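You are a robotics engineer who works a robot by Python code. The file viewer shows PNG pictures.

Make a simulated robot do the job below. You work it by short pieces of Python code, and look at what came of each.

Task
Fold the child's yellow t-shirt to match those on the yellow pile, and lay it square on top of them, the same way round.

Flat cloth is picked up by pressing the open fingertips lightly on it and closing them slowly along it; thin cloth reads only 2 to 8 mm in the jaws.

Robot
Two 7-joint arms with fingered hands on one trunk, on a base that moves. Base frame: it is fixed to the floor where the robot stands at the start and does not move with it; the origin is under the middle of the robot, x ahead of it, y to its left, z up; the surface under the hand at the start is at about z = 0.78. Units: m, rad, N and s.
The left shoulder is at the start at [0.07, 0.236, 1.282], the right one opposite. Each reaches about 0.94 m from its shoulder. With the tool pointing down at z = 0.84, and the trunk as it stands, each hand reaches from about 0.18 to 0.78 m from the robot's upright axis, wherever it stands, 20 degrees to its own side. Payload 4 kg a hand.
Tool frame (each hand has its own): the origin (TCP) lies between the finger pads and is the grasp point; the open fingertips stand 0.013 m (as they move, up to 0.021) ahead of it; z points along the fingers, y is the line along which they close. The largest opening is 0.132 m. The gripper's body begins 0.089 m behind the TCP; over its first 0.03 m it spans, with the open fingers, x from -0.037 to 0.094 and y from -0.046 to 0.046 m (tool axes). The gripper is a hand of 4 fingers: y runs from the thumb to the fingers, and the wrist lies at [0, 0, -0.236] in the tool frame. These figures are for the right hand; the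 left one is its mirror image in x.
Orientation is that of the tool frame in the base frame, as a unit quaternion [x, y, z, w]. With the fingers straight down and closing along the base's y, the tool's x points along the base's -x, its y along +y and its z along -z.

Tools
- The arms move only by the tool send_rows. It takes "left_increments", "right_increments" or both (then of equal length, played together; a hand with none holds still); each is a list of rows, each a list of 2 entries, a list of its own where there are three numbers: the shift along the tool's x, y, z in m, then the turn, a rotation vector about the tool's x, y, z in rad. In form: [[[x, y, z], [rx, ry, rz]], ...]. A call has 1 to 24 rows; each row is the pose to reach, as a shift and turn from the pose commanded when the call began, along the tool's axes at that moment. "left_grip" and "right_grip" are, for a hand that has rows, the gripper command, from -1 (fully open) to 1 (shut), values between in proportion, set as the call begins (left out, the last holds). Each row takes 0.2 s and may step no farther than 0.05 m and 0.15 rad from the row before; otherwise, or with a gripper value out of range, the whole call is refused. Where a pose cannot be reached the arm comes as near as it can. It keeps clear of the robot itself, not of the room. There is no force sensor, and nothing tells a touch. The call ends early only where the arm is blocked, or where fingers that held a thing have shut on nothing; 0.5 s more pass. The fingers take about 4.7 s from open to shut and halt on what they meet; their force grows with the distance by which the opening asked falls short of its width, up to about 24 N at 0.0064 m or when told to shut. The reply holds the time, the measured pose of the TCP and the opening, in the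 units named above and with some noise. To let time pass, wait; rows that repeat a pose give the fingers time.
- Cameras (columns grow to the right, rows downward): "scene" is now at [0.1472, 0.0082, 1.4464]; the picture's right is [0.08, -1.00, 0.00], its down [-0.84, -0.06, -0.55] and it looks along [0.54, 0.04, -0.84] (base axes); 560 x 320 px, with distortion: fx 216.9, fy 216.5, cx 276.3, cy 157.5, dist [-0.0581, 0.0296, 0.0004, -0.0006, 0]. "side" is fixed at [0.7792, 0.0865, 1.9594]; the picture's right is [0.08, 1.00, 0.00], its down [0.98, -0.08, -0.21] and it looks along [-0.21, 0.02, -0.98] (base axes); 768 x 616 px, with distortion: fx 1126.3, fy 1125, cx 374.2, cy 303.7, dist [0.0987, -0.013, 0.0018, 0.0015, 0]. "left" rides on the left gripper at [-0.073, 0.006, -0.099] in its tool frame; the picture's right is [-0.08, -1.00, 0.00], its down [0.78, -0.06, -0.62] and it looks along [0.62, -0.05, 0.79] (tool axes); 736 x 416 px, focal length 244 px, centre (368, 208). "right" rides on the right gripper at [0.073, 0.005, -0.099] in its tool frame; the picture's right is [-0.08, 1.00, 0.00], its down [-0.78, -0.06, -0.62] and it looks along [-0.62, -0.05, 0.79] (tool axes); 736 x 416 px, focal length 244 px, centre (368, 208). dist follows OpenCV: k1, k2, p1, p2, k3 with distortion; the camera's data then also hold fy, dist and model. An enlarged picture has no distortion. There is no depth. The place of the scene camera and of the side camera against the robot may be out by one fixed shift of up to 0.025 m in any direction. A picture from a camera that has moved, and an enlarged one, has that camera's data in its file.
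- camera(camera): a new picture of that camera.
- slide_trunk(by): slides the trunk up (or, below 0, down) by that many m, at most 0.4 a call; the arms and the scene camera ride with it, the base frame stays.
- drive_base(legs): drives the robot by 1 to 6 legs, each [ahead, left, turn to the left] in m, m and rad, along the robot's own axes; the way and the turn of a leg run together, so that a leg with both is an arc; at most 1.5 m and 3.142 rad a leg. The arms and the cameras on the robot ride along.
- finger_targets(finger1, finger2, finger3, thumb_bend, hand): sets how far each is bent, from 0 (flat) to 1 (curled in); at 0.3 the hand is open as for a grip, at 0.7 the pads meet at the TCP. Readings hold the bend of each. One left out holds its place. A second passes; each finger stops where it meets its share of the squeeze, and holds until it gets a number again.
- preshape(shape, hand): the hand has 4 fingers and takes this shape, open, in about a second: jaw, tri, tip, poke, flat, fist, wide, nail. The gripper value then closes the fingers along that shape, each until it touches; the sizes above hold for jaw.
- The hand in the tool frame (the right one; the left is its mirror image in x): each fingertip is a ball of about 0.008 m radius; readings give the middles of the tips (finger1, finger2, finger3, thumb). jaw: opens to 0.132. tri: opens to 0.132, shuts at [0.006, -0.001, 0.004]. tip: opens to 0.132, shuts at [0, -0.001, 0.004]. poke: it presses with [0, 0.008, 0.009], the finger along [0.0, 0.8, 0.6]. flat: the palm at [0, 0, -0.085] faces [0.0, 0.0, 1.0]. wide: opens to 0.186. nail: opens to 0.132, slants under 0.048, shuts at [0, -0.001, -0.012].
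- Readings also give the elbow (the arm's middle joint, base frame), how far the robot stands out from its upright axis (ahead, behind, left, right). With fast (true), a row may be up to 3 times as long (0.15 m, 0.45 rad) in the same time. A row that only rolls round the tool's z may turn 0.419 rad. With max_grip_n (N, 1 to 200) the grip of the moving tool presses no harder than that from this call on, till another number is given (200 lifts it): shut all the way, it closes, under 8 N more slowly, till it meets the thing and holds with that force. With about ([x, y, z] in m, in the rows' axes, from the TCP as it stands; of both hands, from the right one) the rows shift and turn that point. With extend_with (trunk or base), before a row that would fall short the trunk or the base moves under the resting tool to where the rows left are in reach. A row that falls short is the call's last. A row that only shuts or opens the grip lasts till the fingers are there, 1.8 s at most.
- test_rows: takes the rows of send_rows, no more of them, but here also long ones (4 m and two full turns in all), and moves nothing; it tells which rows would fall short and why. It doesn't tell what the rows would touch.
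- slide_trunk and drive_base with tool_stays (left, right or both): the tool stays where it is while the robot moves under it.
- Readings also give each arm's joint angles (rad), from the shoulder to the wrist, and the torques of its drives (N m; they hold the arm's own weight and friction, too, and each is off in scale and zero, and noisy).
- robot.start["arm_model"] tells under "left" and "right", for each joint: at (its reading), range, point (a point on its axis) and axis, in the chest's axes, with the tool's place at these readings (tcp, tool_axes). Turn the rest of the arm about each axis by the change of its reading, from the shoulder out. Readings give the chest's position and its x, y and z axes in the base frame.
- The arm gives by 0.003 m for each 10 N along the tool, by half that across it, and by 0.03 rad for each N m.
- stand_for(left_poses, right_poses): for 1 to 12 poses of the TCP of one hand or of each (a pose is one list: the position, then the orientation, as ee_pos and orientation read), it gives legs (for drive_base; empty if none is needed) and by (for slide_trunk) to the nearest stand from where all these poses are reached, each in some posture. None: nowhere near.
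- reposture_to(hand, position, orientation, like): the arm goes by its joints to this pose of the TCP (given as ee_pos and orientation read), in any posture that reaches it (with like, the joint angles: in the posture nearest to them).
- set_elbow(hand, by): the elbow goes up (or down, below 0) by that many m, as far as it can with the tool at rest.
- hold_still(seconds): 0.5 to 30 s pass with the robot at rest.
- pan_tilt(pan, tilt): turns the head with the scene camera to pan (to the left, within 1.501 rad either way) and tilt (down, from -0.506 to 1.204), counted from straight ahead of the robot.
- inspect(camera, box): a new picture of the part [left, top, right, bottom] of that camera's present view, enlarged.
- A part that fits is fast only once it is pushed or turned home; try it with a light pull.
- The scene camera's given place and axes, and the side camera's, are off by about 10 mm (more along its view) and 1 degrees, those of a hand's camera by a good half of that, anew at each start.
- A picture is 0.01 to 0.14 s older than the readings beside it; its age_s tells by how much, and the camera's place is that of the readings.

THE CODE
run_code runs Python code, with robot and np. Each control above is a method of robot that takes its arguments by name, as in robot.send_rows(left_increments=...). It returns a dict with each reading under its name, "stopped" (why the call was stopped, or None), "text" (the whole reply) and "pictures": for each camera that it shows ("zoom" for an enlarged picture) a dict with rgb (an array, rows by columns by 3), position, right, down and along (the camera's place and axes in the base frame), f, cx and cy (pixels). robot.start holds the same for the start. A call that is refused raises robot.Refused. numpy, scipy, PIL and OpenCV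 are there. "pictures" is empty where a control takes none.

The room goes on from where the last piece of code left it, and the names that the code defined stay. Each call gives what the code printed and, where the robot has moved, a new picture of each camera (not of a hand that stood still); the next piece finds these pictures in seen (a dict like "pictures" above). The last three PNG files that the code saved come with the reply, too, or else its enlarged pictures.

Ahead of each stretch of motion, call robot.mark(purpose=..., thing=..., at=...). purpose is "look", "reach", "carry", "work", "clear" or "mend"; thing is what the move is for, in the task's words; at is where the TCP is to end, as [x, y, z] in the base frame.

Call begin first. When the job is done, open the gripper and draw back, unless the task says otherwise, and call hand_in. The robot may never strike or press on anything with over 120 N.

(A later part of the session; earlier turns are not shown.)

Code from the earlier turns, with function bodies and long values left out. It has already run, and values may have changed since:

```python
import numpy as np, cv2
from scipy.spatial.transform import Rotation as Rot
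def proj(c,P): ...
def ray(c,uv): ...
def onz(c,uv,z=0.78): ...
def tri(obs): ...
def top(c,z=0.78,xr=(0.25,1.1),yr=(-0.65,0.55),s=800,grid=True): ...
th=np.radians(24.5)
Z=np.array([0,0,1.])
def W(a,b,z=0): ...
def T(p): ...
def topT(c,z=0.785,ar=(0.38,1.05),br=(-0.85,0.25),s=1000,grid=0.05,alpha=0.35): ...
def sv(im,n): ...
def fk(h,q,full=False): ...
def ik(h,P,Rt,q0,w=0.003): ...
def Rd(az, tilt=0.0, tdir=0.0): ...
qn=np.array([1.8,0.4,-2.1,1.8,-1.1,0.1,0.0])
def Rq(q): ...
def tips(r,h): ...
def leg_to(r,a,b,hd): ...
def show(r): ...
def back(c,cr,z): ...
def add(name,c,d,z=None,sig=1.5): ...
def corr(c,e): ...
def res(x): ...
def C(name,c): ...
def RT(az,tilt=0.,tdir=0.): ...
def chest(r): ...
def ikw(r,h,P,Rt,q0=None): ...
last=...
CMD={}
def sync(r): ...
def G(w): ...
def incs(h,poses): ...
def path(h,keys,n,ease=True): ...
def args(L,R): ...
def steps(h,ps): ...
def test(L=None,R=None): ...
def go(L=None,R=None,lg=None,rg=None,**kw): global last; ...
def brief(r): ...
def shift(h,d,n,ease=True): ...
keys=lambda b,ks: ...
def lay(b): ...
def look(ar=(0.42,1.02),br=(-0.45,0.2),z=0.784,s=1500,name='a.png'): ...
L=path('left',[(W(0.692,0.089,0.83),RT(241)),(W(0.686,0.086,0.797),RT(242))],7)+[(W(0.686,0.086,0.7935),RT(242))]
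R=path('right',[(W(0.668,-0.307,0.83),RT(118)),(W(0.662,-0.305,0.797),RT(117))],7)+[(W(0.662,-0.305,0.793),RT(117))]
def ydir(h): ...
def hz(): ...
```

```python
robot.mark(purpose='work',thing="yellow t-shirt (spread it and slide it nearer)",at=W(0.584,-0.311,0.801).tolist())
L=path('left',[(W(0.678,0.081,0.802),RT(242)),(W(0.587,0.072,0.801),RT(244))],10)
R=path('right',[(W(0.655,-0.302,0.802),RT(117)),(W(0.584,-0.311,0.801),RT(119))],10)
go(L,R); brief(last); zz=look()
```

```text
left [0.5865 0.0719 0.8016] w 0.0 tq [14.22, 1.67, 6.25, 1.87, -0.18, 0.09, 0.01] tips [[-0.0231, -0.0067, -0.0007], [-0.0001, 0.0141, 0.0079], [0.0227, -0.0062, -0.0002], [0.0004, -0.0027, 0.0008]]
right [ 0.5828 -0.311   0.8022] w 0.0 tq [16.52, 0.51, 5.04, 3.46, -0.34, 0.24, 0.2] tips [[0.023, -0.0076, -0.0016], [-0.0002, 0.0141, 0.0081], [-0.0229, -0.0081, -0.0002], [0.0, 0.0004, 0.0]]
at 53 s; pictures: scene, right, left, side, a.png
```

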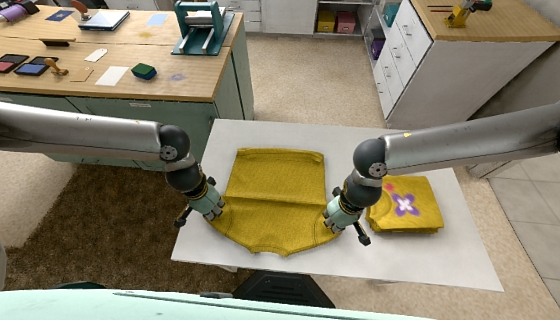

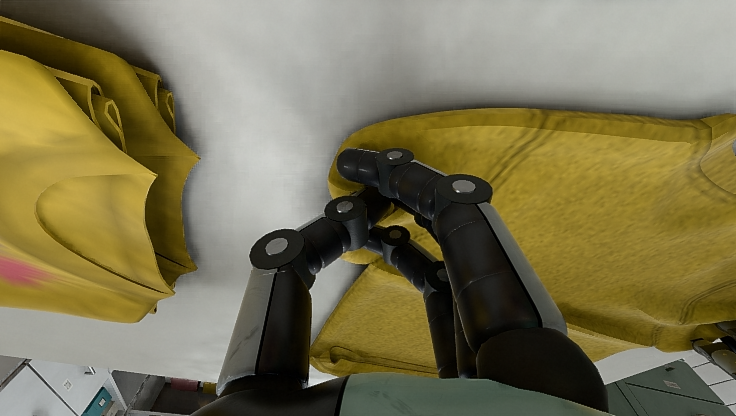

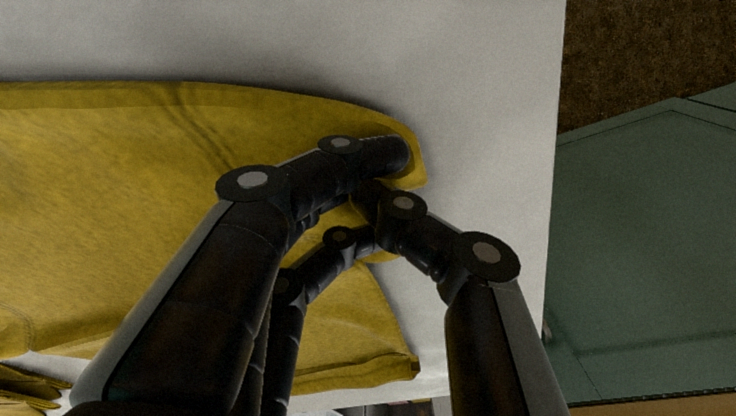

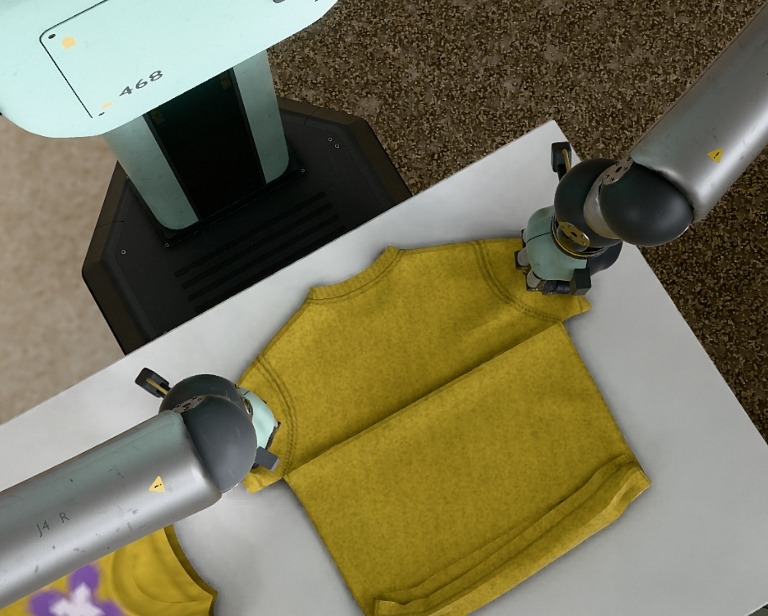

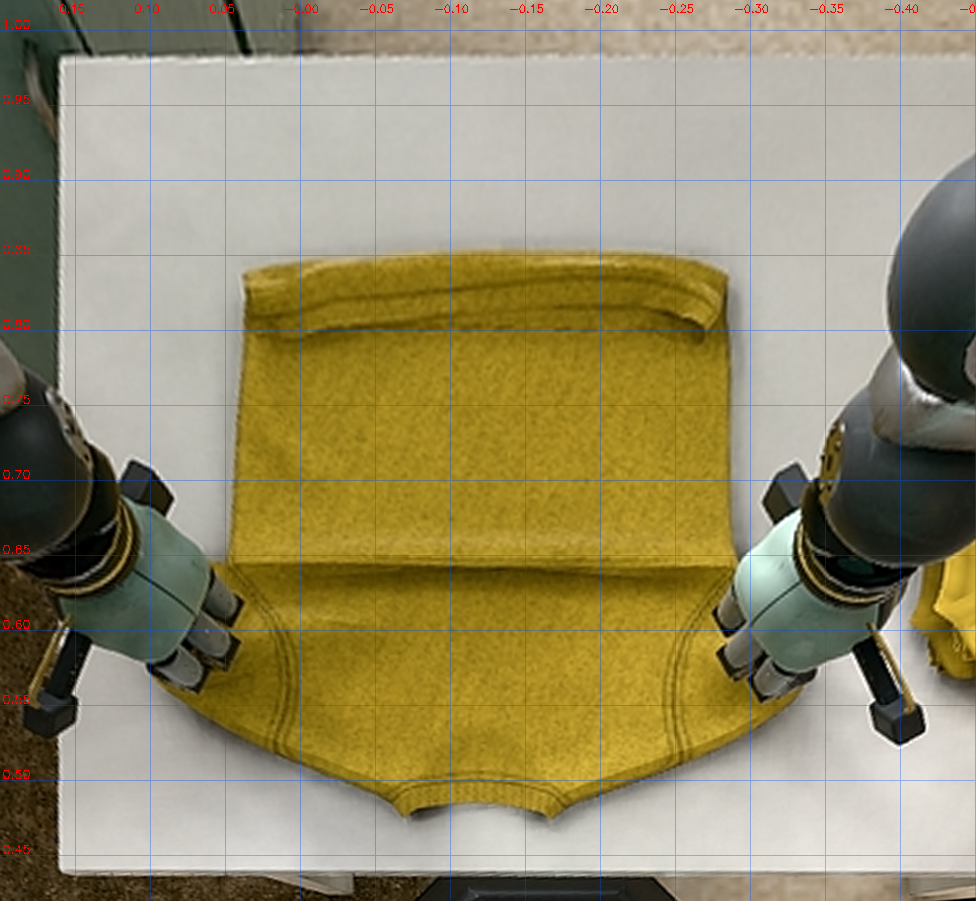

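```python
robot.mark(purpose='clear',thing="yellow t-shirt's sleeves",at=W(0.584,-0.311,0.81).tolist())
go(shift('left',0.008*Z,4,False),shift('right',0.008*Z,4,False),G(0.028),G(0.028))
Rs=RT(180,22,0); ft=np.array([0,0.048,0.005])
def attip(a,b,z,Rm=None,f=None):
    Rm=Rs if Rm is None else Rm; f=ft if f is None else f
    return (W(a,b,z)-Rm@f,Rm)
robot.mark(purpose='reach',thing="yellow t-shirt's turned-over hem",at=attip(0.778,-0.232,0.795)[0].tolist())
L=path('left',[(W(0.60,0.07,0.845),RT(238)),(W(0.72,0.02,0.865),RT(200,12,0)),attip(0.775,-0.018,0.803)],14)
R=path('right',[(W(0.598,-0.309,0.845),RT(123)),(W(0.72,-0.265,0.865),RT(160,12,0)),attip(0.775,-0.232,0.803)],14)
r=test(L+[attip(0.89,-0.018,0.793)],R+[attip(0.89,-0.232,0.793)])
go(L,R,G(0.08),G(0.08)); show(last); zz=look()
```

```text
left max step (np.float64(0.1154), 0.124)
right max step (np.float64(0.1154), 0.12)
every row is in reach
left fingertips at the last pose, as now bent (base frame): [[0.831, 0.384, 0.803], [0.839, 0.363, 0.803], [0.849, 0.342, 0.803], [0.877, 0.38, 0.822]]
right fingertips at the last pose, as now bent (base frame): [[0.937, 0.146, 0.804], [0.927, 0.167, 0.803], [0.918, 0.188, 0.803], [0.966, 0.184, 0.822]]
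stopped None t 57.4
left [ 0.8173 -0.018   0.8258] w 0.078 q [ 1.53  0.54 -2.04  1.74 -0.93 -0.47 -0.44] tq [19.87, 1.65, 7.95, -0.23, 0.4, -0.44, 0.01]
   tipsT [[0.7741, 0.0058, 0.8031], [0.7745, -0.0181, 0.8039], [0.7744, -0.0405, 0.8037], [0.8643, -0.0184, 0.8405]] bend [0.46, 0.46, 0.46, 0.47]
right [ 0.8161 -0.2322  0.8259] w 0.078 q [ 1.59  0.26 -2.12  1.65 -0.94 -0.4  -0.22] tq [22.5, 1.21, 5.65, 0.87, 0.15, -0.7, 0.05]
   tipsT [[0.7733, -0.255, 0.8032], [0.7743, -0.2326, 0.8044], [0.7735, -0.2095, 0.8036], [0.8636, -0.2327, 0.8404]] bend [0.46, 0.46, 0.46, 0.47]
base [ 0.2368 -0.1702  0.    ] 0.02 chest z 1.2803
at 57 s; pictures: scene, right, left, side, a.png
```

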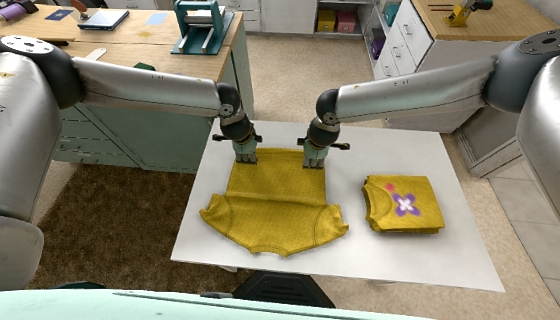

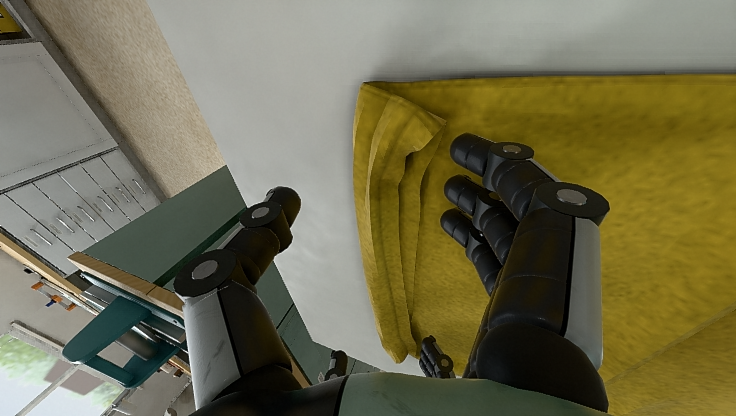

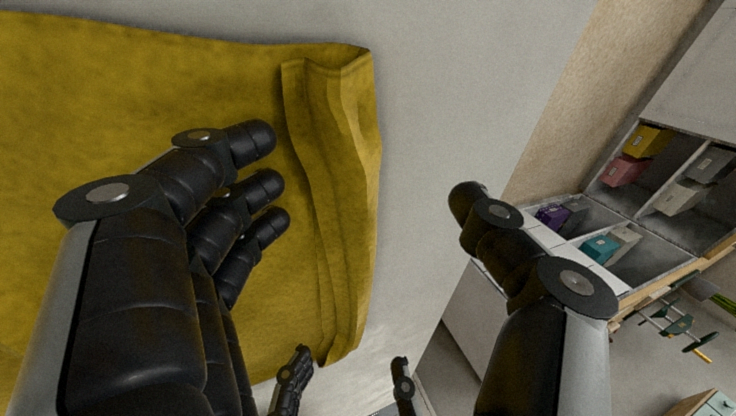

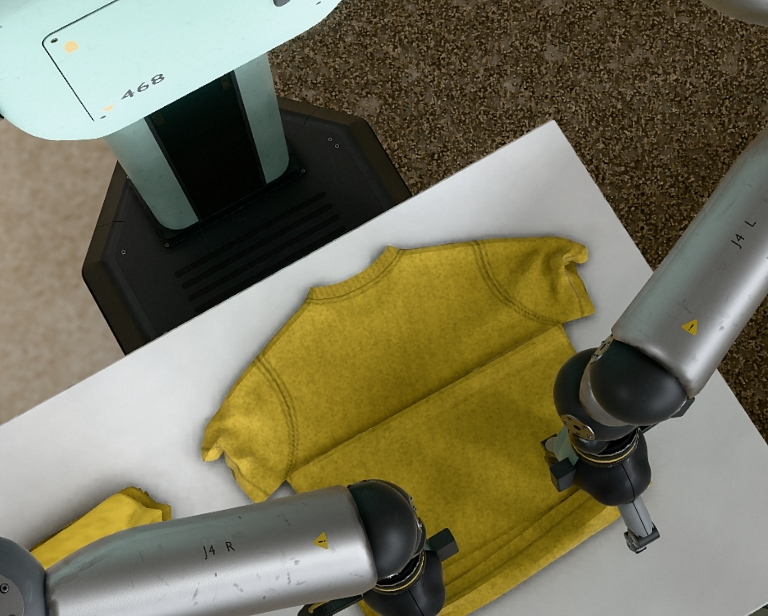

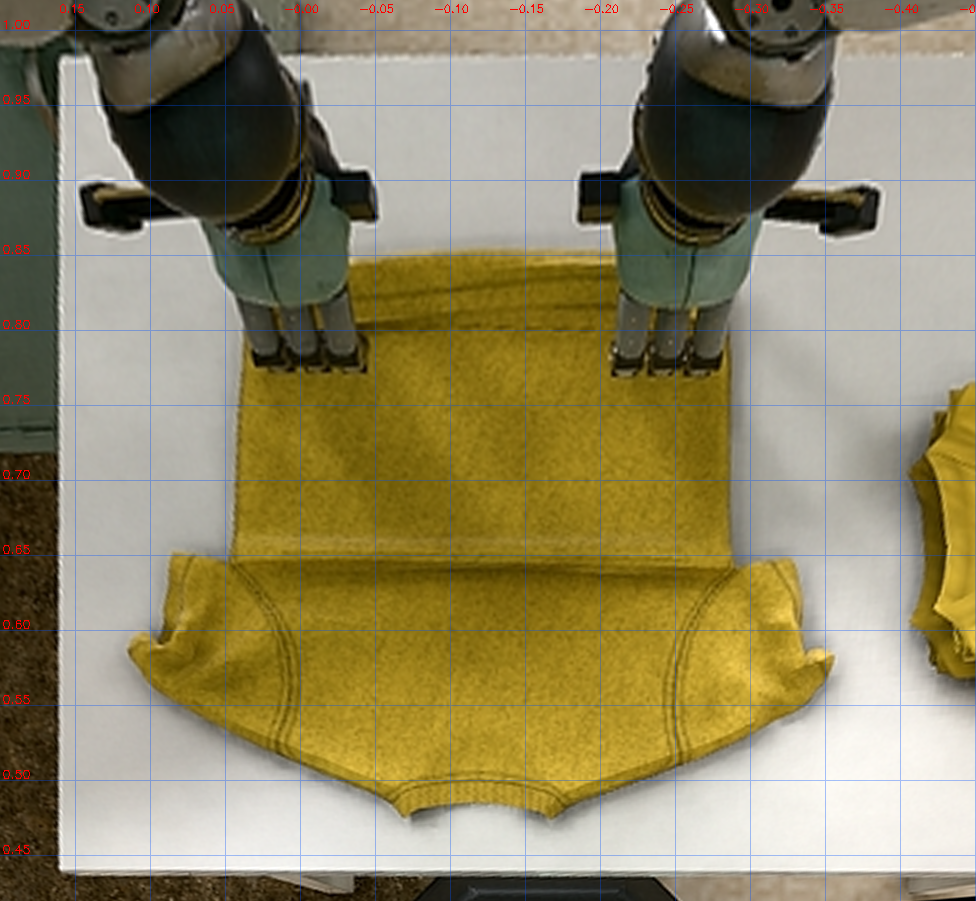

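```python
sv(robot.inspect(camera='side',box=[480,215,630,335])['pictures']['zoom']['rgb'],'a.png')
sv(robot.inspect(camera='side',box=[185,385,335,505])['pictures']['zoom']['rgb'],'b.png')
sv(np.vstack([robot.inspect(camera='left',box=[230,20,430,200])['pictures']['zoom']['rgb'],robot.inspect(camera='right',box=[300,60,500,240])['pictures']['zoom']['rgb']]),'c.png')
```

```text
at 57 s; pictures: a.png, b.png, c.png
```

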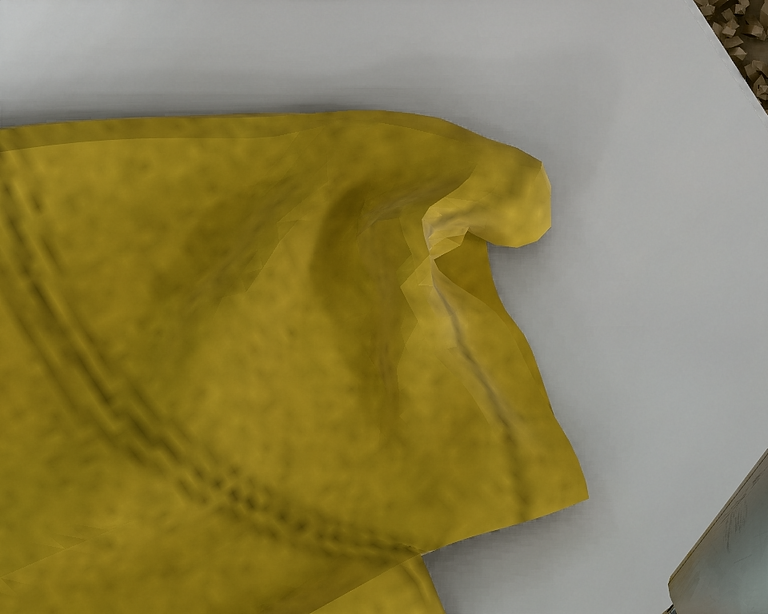

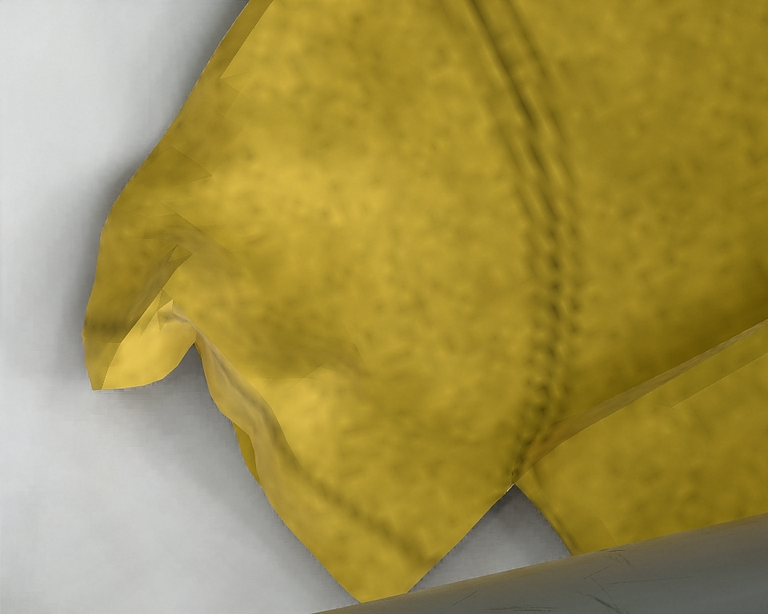

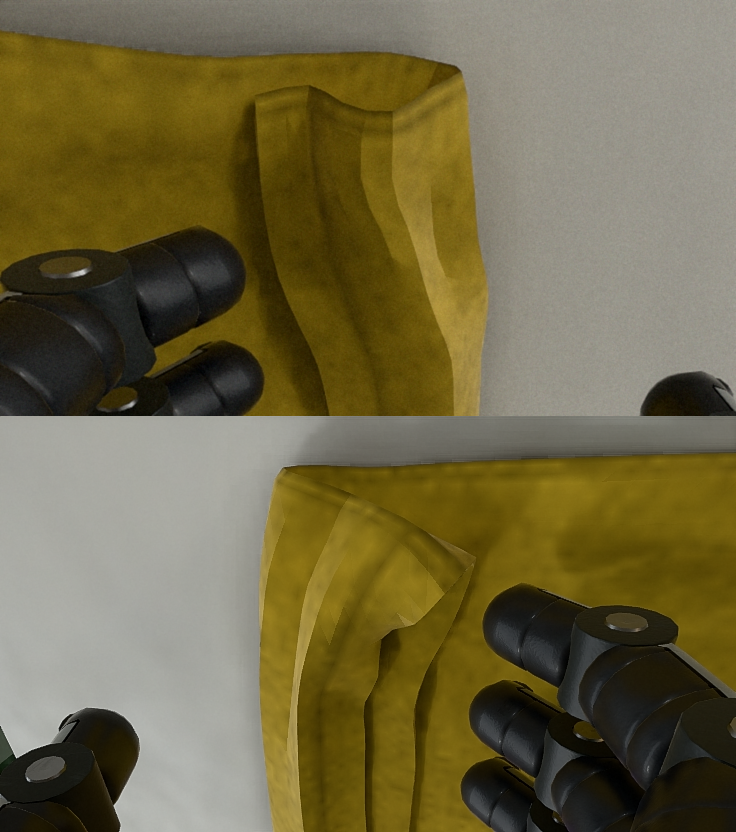

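```python
robot.mark(purpose='work',thing="yellow t-shirt's hem (brush it flat)",at=attip(0.90,-0.232,0.793)[0].tolist())
def sw(b,dz): return [attip(a,b,z+dz) for a,z in [(0.778,0.797),(0.783,0.7925),(0.791,0.792),(0.80,0.792),(0.81,0.7925),(0.82,0.793),(0.83,0.7935),(0.84,0.794),(0.85,0.794)]]
go(sw(-0.018,0),sw(-0.232,0)); show(last)
```

```text
stopped None t 59.6
left [ 0.8923 -0.0182  0.8166] w 0.078 q [ 1.51  0.44 -2.04  1.43 -0.86 -0.32 -0.59] tq [21.5, 1.05, 7.83, -0.58, 0.5, -0.45, -0.02]
   tipsT [[0.8491, 0.0056, 0.7939], [0.8495, -0.0183, 0.7948], [0.8493, -0.0407, 0.7946], [0.9393, -0.0186, 0.8312]] bend [0.46, 0.46, 0.46, 0.47]
right [ 0.8917 -0.2323  0.8171] w 0.078 q [ 1.55  0.19 -2.12  1.33 -0.87 -0.25 -0.41] tq [24.15, 0.64, 5.91, -1.05, 0.31, -0.5, 0.12]
   tipsT [[0.8489, -0.255, 0.7944], [0.8491, -0.2322, 0.7949], [0.849, -0.2095, 0.795], [0.9392, -0.2328, 0.8315]] bend [0.46, 0.46, 0.46, 0.47]
base [ 0.2368 -0.1702  0.    ] 0.02 chest z 1.2816
at 60 s; pictures: scene, right, left, side
```

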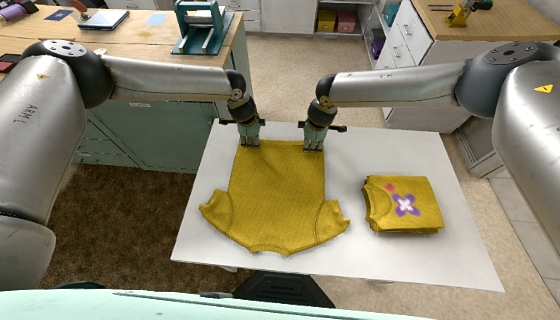

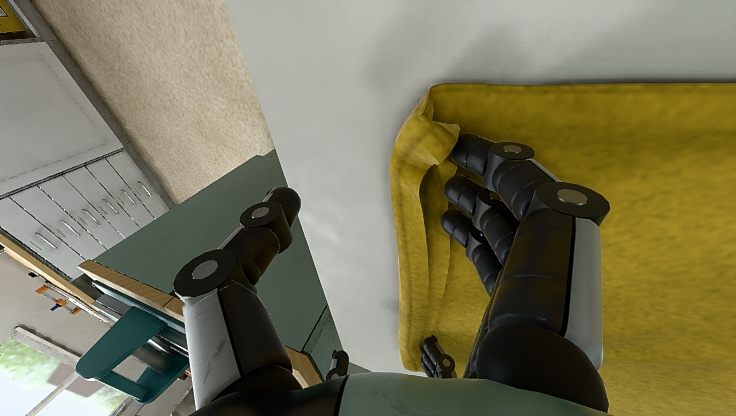

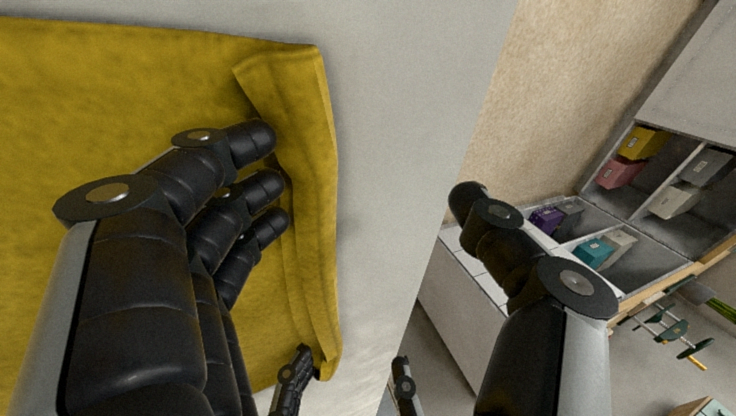

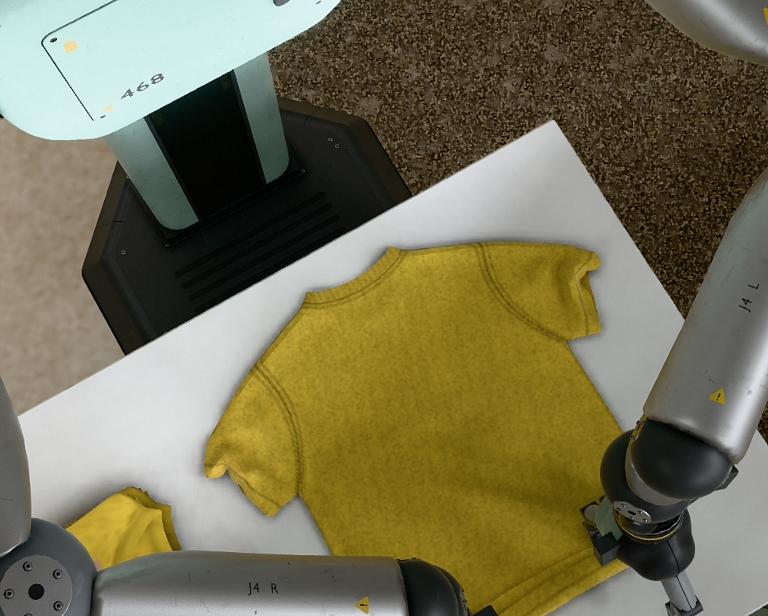

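```python
print([T(onz(C('side',seen['side']),uv,0.784)).round(3) for uv in [(566,340),(298,493),(390,246),(304,292)]])
def sw(b,dz): return [attip(a,b,z+dz) for a,z in [(0.858,0.7945),(0.868,0.795),(0.879,0.795),(0.89,0.795),(0.90,0.7945),(0.91,0.794)]]
go(sw(-0.018,0),sw(-0.232,0)); brief(last)
print([T(onz(C('side',robot.camera(camera='side')['pictures']['side']),uv,0.784)).round(3) for uv in [(566,340)]])
```

```text
[array([0.66 , 0.042, 0.784]), array([ 0.657, -0.285,  0.784]), array([ 0.476, -0.068,  0.784]), array([ 0.474, -0.175,  0.784])]
left [ 0.9531 -0.0184  0.8167] w 0.0784 tq [23.11, 0.81, 6.53, -1.94, 0.58, -0.44, 0.06] tips [[-0.0238, 0.0486, 0.0047], [0.0001, 0.0479, 0.0041], [0.0225, 0.0481, 0.0043], [0.0004, -0.049, 0.0041]]
right [ 0.9521 -0.2321  0.817 ] w 0.078 tq [25.92, 0.69, 4.43, -1.6, 0.44, -0.6, 0.22] tips [[0.0228, 0.0481, 0.005], [0.0, 0.0478, 0.0048], [-0.0227, 0.0478, 0.0049], [0.0005, -0.0495, 0.0043]]
[array([0.66 , 0.042, 0.784])]
at 61 s; pictures: scene, right, left, side
```

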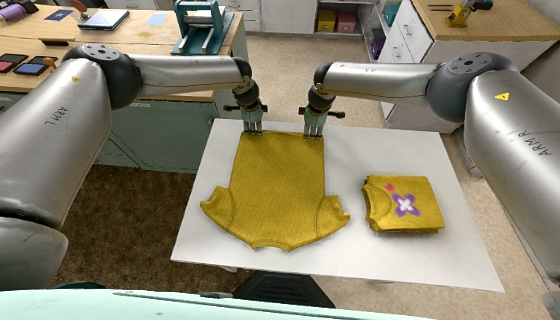

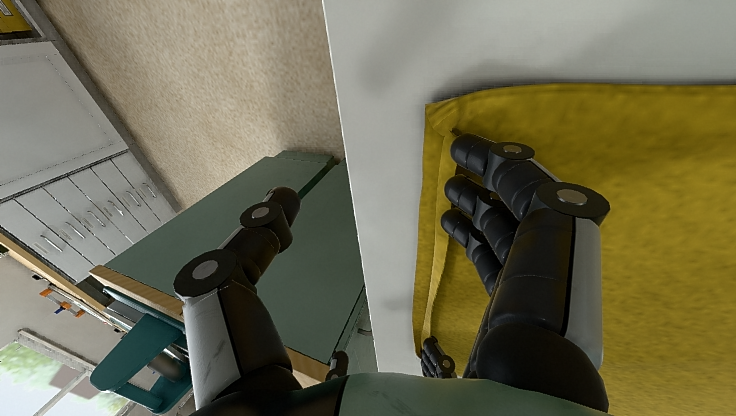

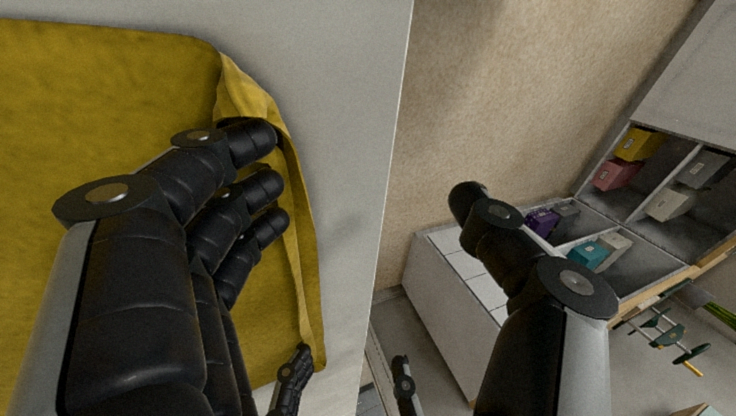

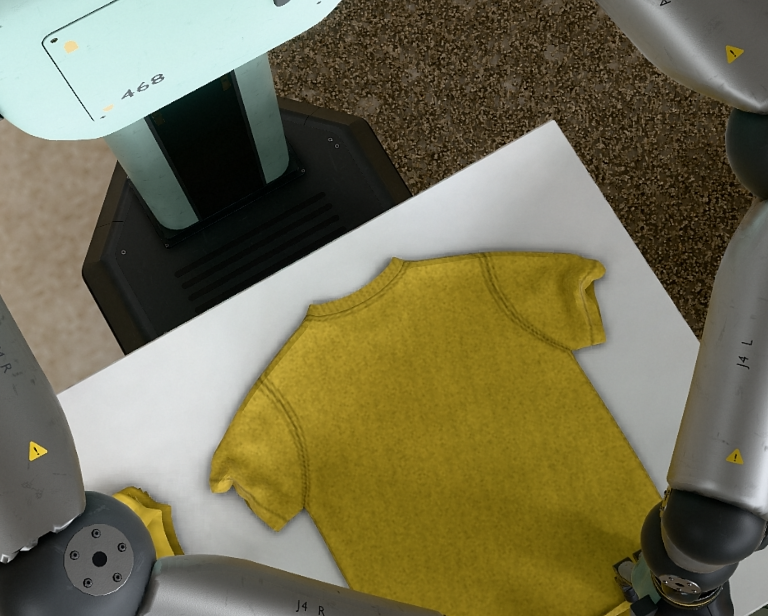

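```python
L=[attip(a,b,z) for a,b,z in [(0.912,-0.008,0.796),(0.916,0.003,0.797),(0.922,0.011,0.798),(0.929,0.015,0.797),(0.933,0.016,0.7935),(0.934,0.016,0.791)]]
R=[attip(a,b,z) for a,b,z in [(0.914,-0.236,0.796),(0.919,-0.241,0.798),(0.925,-0.247,0.798),(0.931,-0.251,0.797),(0.934,-0.253,0.7935),(0.935,-0.253,0.7905)]]
r=test(L,R)
go(L,R); brief(last)
```

```text
left max step (np.float64(0.0117), 0.0)
right max step (np.float64(0.0085), 0.0)
every row is in reach
left fingertips at the last pose, as now bent (base frame): [[0.834, 0.423, 0.791], [0.843, 0.402, 0.791], [0.853, 0.381, 0.791], [0.925, 0.439, 0.828]]
right fingertips at the last pose, as now bent (base frame): [[0.964, 0.136, 0.791], [0.955, 0.156, 0.791], [0.945, 0.177, 0.791], [1.036, 0.193, 0.828]]
left [0.9766 0.0161 0.8135] w 0.0784 tq [23.05, 0.94, 6.19, -2.66, 0.51, -0.27, 0.0] tips [[-0.0238, 0.0486, 0.0047], [0.0001, 0.0479, 0.0041], [0.0225, 0.0481, 0.0043], [0.0004, -0.049, 0.0041]]
right [ 0.9765 -0.253   0.8151] w 0.078 tq [24.84, -0.6, 4.28, -3.27, 0.22, -0.3, 0.07] tips [[0.0228, 0.0481, 0.005], [0.0, 0.0478, 0.0048], [-0.0227, 0.0478, 0.0049], [0.0005, -0.0495, 0.0043]]
at 63 s; pictures: scene, right, left, side
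```

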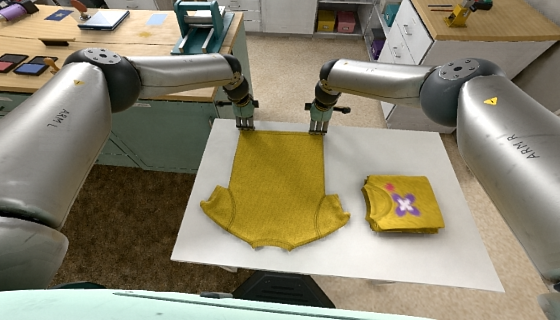

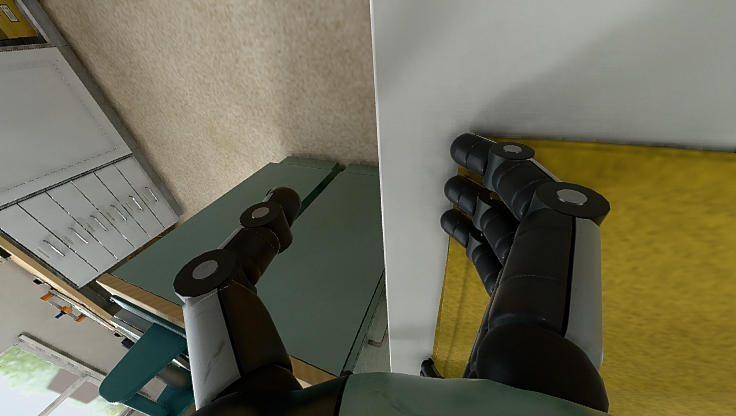

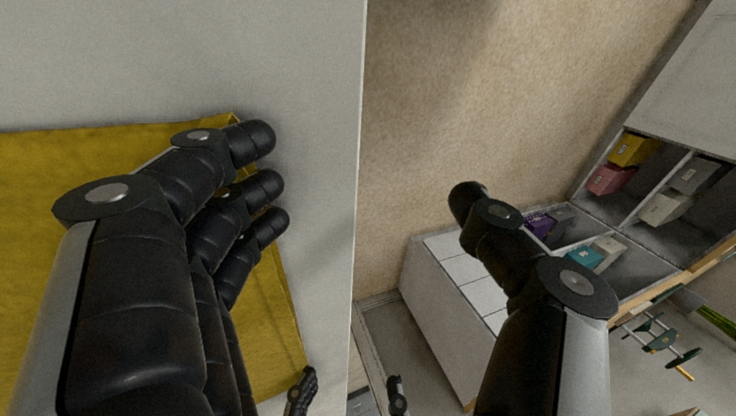

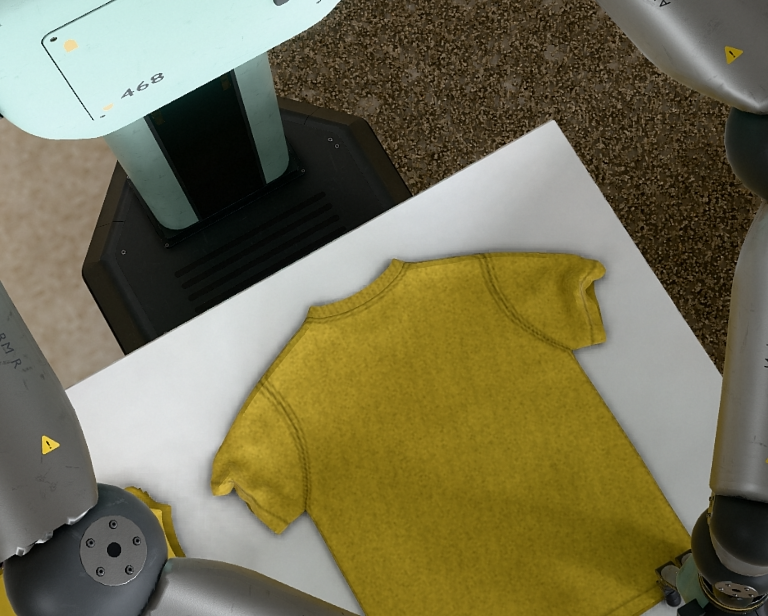

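```python
zz=look()
sd=C('side',robot.camera(camera='side')['pictures']['side'])
sv(topT(sd,z=0.784,ar=(0.42,1.02),br=(-0.45,0.2),s=1500),'b.png')
def segd(p1,p2,q1,q2):
    t=np.linspace(0,1,12)[:,None]; a=p1+(p2-p1)*t; b=q1+(q2-q1)*t
    return np.linalg.norm(a[:,None]-b[None],axis=2).min()
def evalst(stn,pairs,verbose=False):
    a,b,hd,tz=stn; Mz=Rot.from_euler('z',th+np.radians(hd)).as_matrix(); c=W(a,b,1.282+tz)+Mz@np.array([0.003,0.001,0])
    worst=9; dmin=9; qs={'left':None,'right':None}
    for pr in pairs:
        sk={}
        for h,(P,Rt) in zip(['left','right'],pr):
            Rr=Mz.T@Rt; az=np.arctan2(Rr[1,1],Rr[0,1])%(2*np.pi)-np.pi
            q0=qn.copy(); q0[6]=(az if h=='left' else -az)-0.3
            q,e,er,m=ik(h,Mz.T@(P-c),Rr,q0,w=0.001)
            if e>0.001 or er>0.006: m=-e*20-er
            m=min(m,q[3]-0.35); worst=min(worst,m)
            p,_,pts=fk(h,q,True); sk[h]=[pts[3],pts[5],p]
            if verbose: print(h,T(P).round(3),q.round(2),round(m,2))
        for i in range(2):
            for j in range(2): dmin=min(dmin,segd(sk['left'][i],sk['left'][i+1],sk['right'][j],sk['right'][j+1]))
    return round(worst,2),round(dmin,3)
foldL=[((W(0.63,0.085,0.795),RT(62)),(W(0.905,0.022,0.795),RT(90))),((W(0.63,-0.17,0.80),RT(118)),(W(0.905,-0.11,0.80),RT(90)))]
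foldL2=[((W(0.63,0.085,0.795),RT(242)),(W(0.905,0.022,0.795),RT(90))),((W(0.63,-0.17,0.80),RT(298)),(W(0.905,-0.11,0.80),RT(90)))]
for stn in [(0.237,-0.17,15,-0.05),(0.26,-0.17,10,-0.05),(0.26,-0.17,15,-0.05),(0.26,-0.17,20,-0.05),(0.27,-0.19,20,-0.05),(0.27,-0.19,25,-0.05),(0.27,-0.19,20,0),(0.28,-0.21,20,-0.05),(0.28,-0.21,27,-0.05)]:
    print(stn,evalst(stn,foldL),evalst(stn,foldL2))
```

```text
(0.237, -0.17, 15, -0.05) (np.float64(-0.34), np.float64(0.189)) (np.float64(-0.34), np.float64(0.189))
(0.26, -0.17, 10, -0.05) (np.float64(-0.4), np.float64(0.188)) (np.float64(-0.4), np.float64(0.188))
(0.26, -0.17, 15, -0.05) (np.float64(-0.13), np.float64(0.21)) (np.float64(-0.13), np.float64(0.21))
(0.26, -0.17, 20, -0.05) (np.float64(0.14), np.float64(0.223)) (np.float64(0.14), np.float64(0.223))
(0.27, -0.19, 20, -0.05) (np.float64(0.1), np.float64(0.228)) (np.float64(0.1), np.float64(0.228))
(0.27, -0.19, 25, -0.05) (np.float64(0.15), np.float64(0.238)) (np.float64(0.15), np.float64(0.238))
(0.27, -0.19, 20, 0) (np.float64(-0.1), np.float64(0.226)) (np.float64(-0.1), np.float64(0.226))
(0.28, -0.21, 20, -0.05) (np.float64(0.01), np.float64(0.232)) (np.float64(0.01), np.float64(0.232))
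(0.28, -0.21, 27, -0.05) (np.float64(0.17), np.float64(0.245)) (np.float64(0.17), np.float64(0.245))
at 63 s; pictures: a.png, b.png
```

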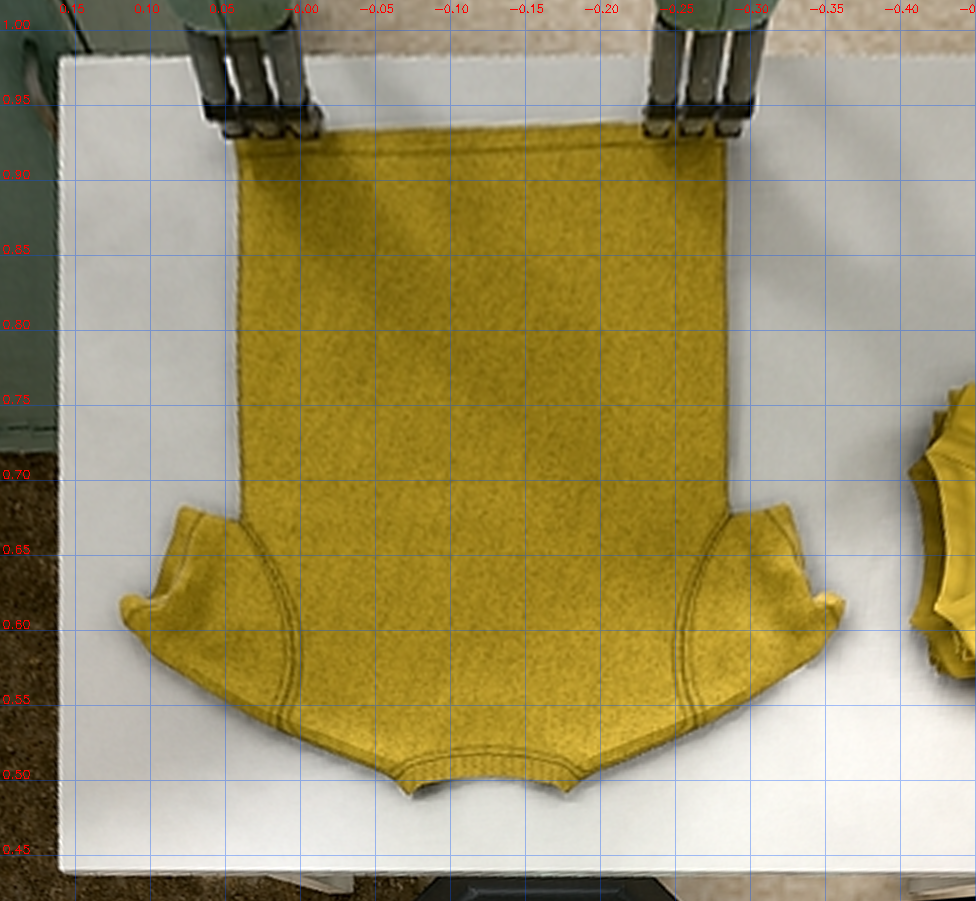

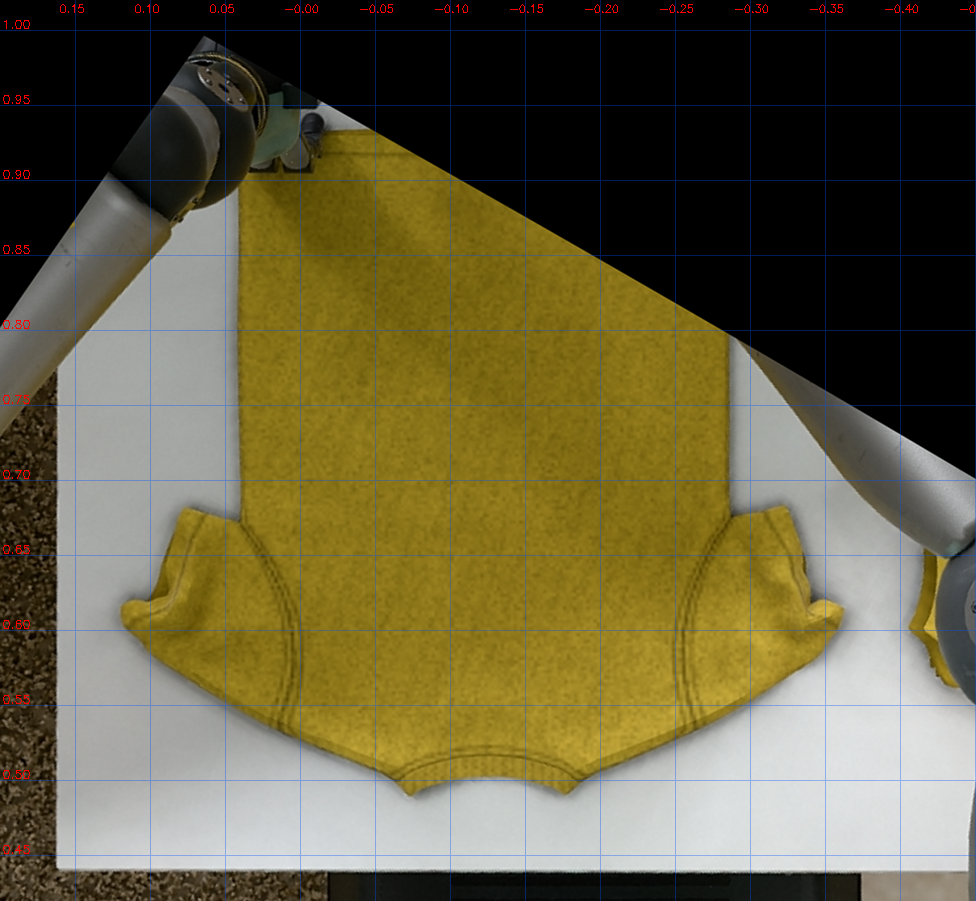

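```python
from matplotlib.path import Path as MP
```

```text
Traceback (most recent call last):
  File "code32", line 2, in <module>
    from matplotlib.path import Path as MP
ModuleNotFoundError: No module named 'matplotlib'
at 63 s; pictures: none, as the robot has not moved
```

```python
poly=np.array([(0.30,0.11),(0.125,0.27),(-0.12,0.27),(-0.29,0.11),(-0.29,-0.11),(-0.12,-0.27),(0.125,-0.27),(0.30,-0.11)],np.float32)
def legclear(stn):
    a,b,hd,_=stn; c,s=np.cos(np.radians(hd)),np.sin(np.radians(hd)); out=[]
    for la,lb in [(0.485,0.11),(0.485,-0.71)]:
        d=np.array([la-a,lb-b]); p=(float(c*d[0]+s*d[1]),float(-s*d[0]+c*d[1]))
        out.append(round(-cv2.pointPolygonTest(poly,p,True)-0.028,3))
    return out
foldR=[((W(0.63,-0.33,0.795),RT(298)),(W(0.905,-0.268,0.795),RT(270))),((W(0.63,-0.08,0.80),RT(242)),(W(0.905,-0.135,0.80),RT(270)))]
foldR2=[((W(0.63,-0.33,0.795),RT(118)),(W(0.905,-0.268,0.795),RT(90))),((W(0.63,-0.08,0.80),RT(62)),(W(0.905,-0.135,0.80),RT(90)))]
half=[((W(0.915,-0.055,0.80),RT(180)),(W(0.915,-0.19,0.80),RT(180))),((W(0.52,-0.055,0.81),RT(180)),(W(0.52,-0.19,0.81),RT(180)))]
for stn in [(0.27,-0.19,25,-0.05),(0.28,-0.2,25,-0.04)]: print('L',stn,legclear(stn),evalst(stn,foldL,True))
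for stn in [(0.27,-0.33,10,-0.04),(0.28,-0.33,10,-0.04),(0.28,-0.33,15,-0.04),(0.28,-0.36,15,-0.04),(0.28,-0.36,20,-0.04),(0.28,-0.40,25,-0.04),(0.30,-0.36,15,-0.04),(0.28,-0.30,5,-0.04)]:
    print(stn,legclear(stn),evalst(stn,foldR),evalst(stn,foldR2),evalst(stn,half))
for stn in [(0.27,-0.19,0,-0.04),(0.27,-0.22,5,-0.04),(0.27,-0.25,10,-0.04),(0.27,-0.28,15,-0.04)]:
    print(stn,legclear(stn),evalst(stn,half))
```

```text
left [0.63  0.085 0.795] [ 1.66  0.38 -2.11  1.89 -1.07 -0.07 -2.6 ] 0.4
right [0.905 0.022 0.795] [ 1.5  -0.06 -2.14  0.64 -1.16  0.4   1.24] 0.29
left [ 0.63 -0.17  0.8 ] [ 1.56 -0.25 -1.95  1.66 -1.19 -0.04 -1.18] 0.15
right [ 0.905 -0.11   0.8  ] [ 1.59  0.41 -2.05  1.25 -1.13  0.16  1.31] 0.33
L (0.27, -0.19, 25, -0.05) [0.039, 0.264] (np.float64(0.15), np.float64(0.238))
left [0.63  0.085 0.795] [ 1.63  0.42 -2.11  1.9  -1.06 -0.1  -2.62] 0.38
right [0.905 0.022 0.795] [ 1.48 -0.09 -2.14  0.61 -1.16  0.39  1.25] 0.26
left [ 0.63 -0.17  0.8 ] [ 1.55 -0.23 -1.97  1.7  -1.18 -0.07 -1.17] 0.18
right [ 0.905 -0.11   0.8  ] [ 1.57  0.39 -2.04  1.26 -1.13  0.14  1.33] 0.34
L (0.28, -0.2, 25, -0.04) [0.046, 0.251] (np.float64(0.18), np.float64(0.242))
(0.27, -0.33, 10, -0.04) [0.175, 0.115] (np.float64(-0.36), np.float64(0.196)) (np.float64(-0.36), np.float64(0.195)) (np.float64(-0.04), np.float64(0.135))
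(0.28, -0.33, 10, -0.04) [0.17, 0.112] (np.float64(-0.29), np.float64(0.204)) (np.float64(-0.29), np.float64(0.204)) (np.float64(0.06), np.float64(0.135))
(0.28, -0.33, 15, -0.04) [0.173, 0.122] (np.float64(0.03), np.float64(0.222)) (np.float64(0.03), np.float64(0.222)) (np.float64(0.11), np.float64(0.135))
(0.28, -0.36, 15, -0.04) [0.2, 0.093] (np.float64(-0.21), np.float64(0.217)) (np.float64(-0.22), np.float64(0.217)) (np.float64(0.11), np.float64(0.135))
(0.28, -0.36, 20, -0.04) [0.201, 0.101] (np.float64(0.07), np.float64(0.232)) (np.float64(0.07), np.float64(0.232)) (np.float64(-0.12), np.float64(0.135))
(0.28, -0.4, 25, -0.04) [0.236, 0.07] (np.float64(-0.03), np.float64(0.238)) (np.float64(-0.03), np.float64(0.238)) (np.float64(-0.42), np.float64(0.134))
(0.3, -0.36, 15, -0.04) [0.191, 0.088] (np.float64(-0.06), np.float64(0.229)) (np.float64(-0.07), np.float64(0.229)) (np.float64(0.08), np.float64(0.135))
(0.28, -0.3, 5, -0.04) [0.139, 0.134] (np.float64(-0.41), np.float64(0.189)) (np.float64(-0.41), np.float64(0.188)) (np.float64(0.0), np.float64(0.135))
(0.27, -0.19, 0, -0.04) [0.055, 0.238] (np.float64(0.04), np.float64(0.135))
(0.27, -0.22, 5, -0.04) [0.081, 0.213] (np.float64(0.06), np.float64(0.135))
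(0.27, -0.25, 10, -0.04) [0.108, 0.192] (np.float64(0.09), np.float64(0.135))
(0.27, -0.28, 15, -0.04) [0.134, 0.173] (np.float64(0.07), np.float64(0.135))
at 63 s; pictures: none, as the robot has not moved
```

```python
def stance_now(r):
    x,y,hh=r['robot x, y, heading']; p=T([x,y,0]); return p[0],p[1],np.degrees(hh-th)
def pre(pose,stn,r):
    """pose to take now so that after driving to stn the tool is at pose"""
    a,b,hd=stance_now(r); Mz=Rot.from_euler('z',np.radians(hd-stn[2])).as_matrix()
    return (W(a,b)+Mz@(pose[0]-W(stn[0],stn[1])),Mz@pose[1])
stn=(0.28,-0.20,25,-0.04)
pl=pre((W(0.63,0.075,0.89),RT(70)),stn,last); pr=pre((W(0.90,0.02,0.89),RT(90)),stn,last)
print(T(pl[0]),T(pr[0]))
L=path('left',[(CMD['left'][0]+W(-0.004,0,0.03),RT(176,22,0)),(W(0.85,-0.01,0.895),RT(120,8,0)),pl],20)
R=path('right',[(CMD['right'][0]+W(-0.004,0,0.03),RT(176,22,0)),(W(0.925,-0.245,0.88),RT(125,10,0)),pr],20)
r=test(L,R)
```

```text
[ 0.67012358 -0.06870791  0.89      ] [ 0.89164731 -0.23257443  0.89      ]
left max step (np.float64(0.024), 0.158)
right max step (np.float64(0.0121), 0.149)
every row is in reach
left fingertips at the last pose, as now bent (base frame): [[0.677, 0.252, 0.885], [0.655, 0.26, 0.885], [0.634, 0.268, 0.885], [0.621, 0.169, 0.886]]
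right fingertips at the last pose, as now bent (base frame): [[0.885, 0.205, 0.886], [0.908, 0.205, 0.886], [0.931, 0.205, 0.886], [0.907, 0.108, 0.887]]
at 63 s; pictures: scene, side
```

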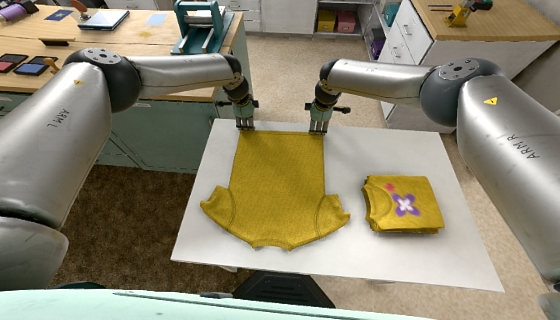

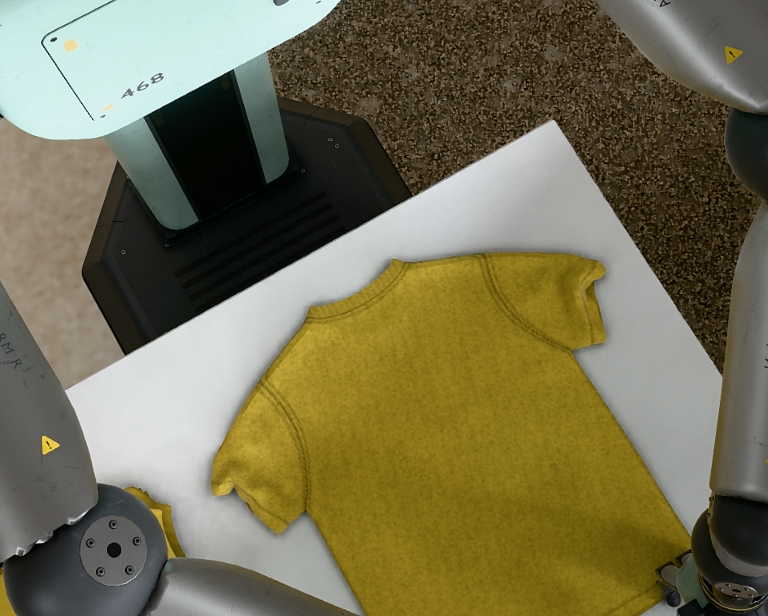

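```python
L=path('left',[(CMD['left'][0]+W(-0.004,0,0.03),RT(176,22,0)),(W(0.85,-0.01,0.895),RT(120,8,0)),pl],22)
R=path('right',[(CMD['right'][0]+W(-0.004,0,0.03),RT(176,22,0)),(W(0.925,-0.245,0.88),RT(125,10,0)),pr],22)
print(steps('left',L),steps('right',R))
robot.mark(purpose='reach',thing="yellow t-shirt's left sleeve and hem corner",at=W(0.628,0.073,0.795).tolist())
go(L,R,G(0.027),G(0.027))
last=robot.drive_base(legs=[leg_to(last,*stn[:3])]); print(last['stopped'])
last=robot.slide_trunk(by=-0.04); show(last); sync(last)
zz=look()
```

```text
(np.float64(0.0218), 0.144) (np.float64(0.0111), 0.136)
None
stopped None t 71.4
left [0.6299 0.0765 0.8505] w 0.0273 q [ 1.87  0.36 -2.21  2.02 -0.97  0.04 -2.34] tq [17.42, 0.35, 7.2, -1.96, 0.07, -0.13, -0.06]
   tipsT [[0.6589, 0.0892, 0.8453], [0.6367, 0.0964, 0.8451], [0.6157, 0.1045, 0.8456], [0.6217, 0.0548, 0.8473]] bend [0.62, 0.62, 0.62, 0.61]
right [0.8992 0.0198 0.8521] w 0.0266 q [ 1.56  0.04 -1.9   0.83 -1.31  0.21  1.25] tq [25.34, 0.65, 5.03, -1.41, -0.04, 0.09, 0.16]
   tipsT [[0.8762, 0.0406, 0.8468], [0.8987, 0.0412, 0.8475], [0.922, 0.0417, 0.8461], [0.8996, -0.0033, 0.8481]] bend [0.62, 0.62, 0.62, 0.62]
base [ 0.2761 -0.2003  0.    ] 25.23 chest z 1.2422
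at 71 s; pictures: scene, right, left, side, a.png
```

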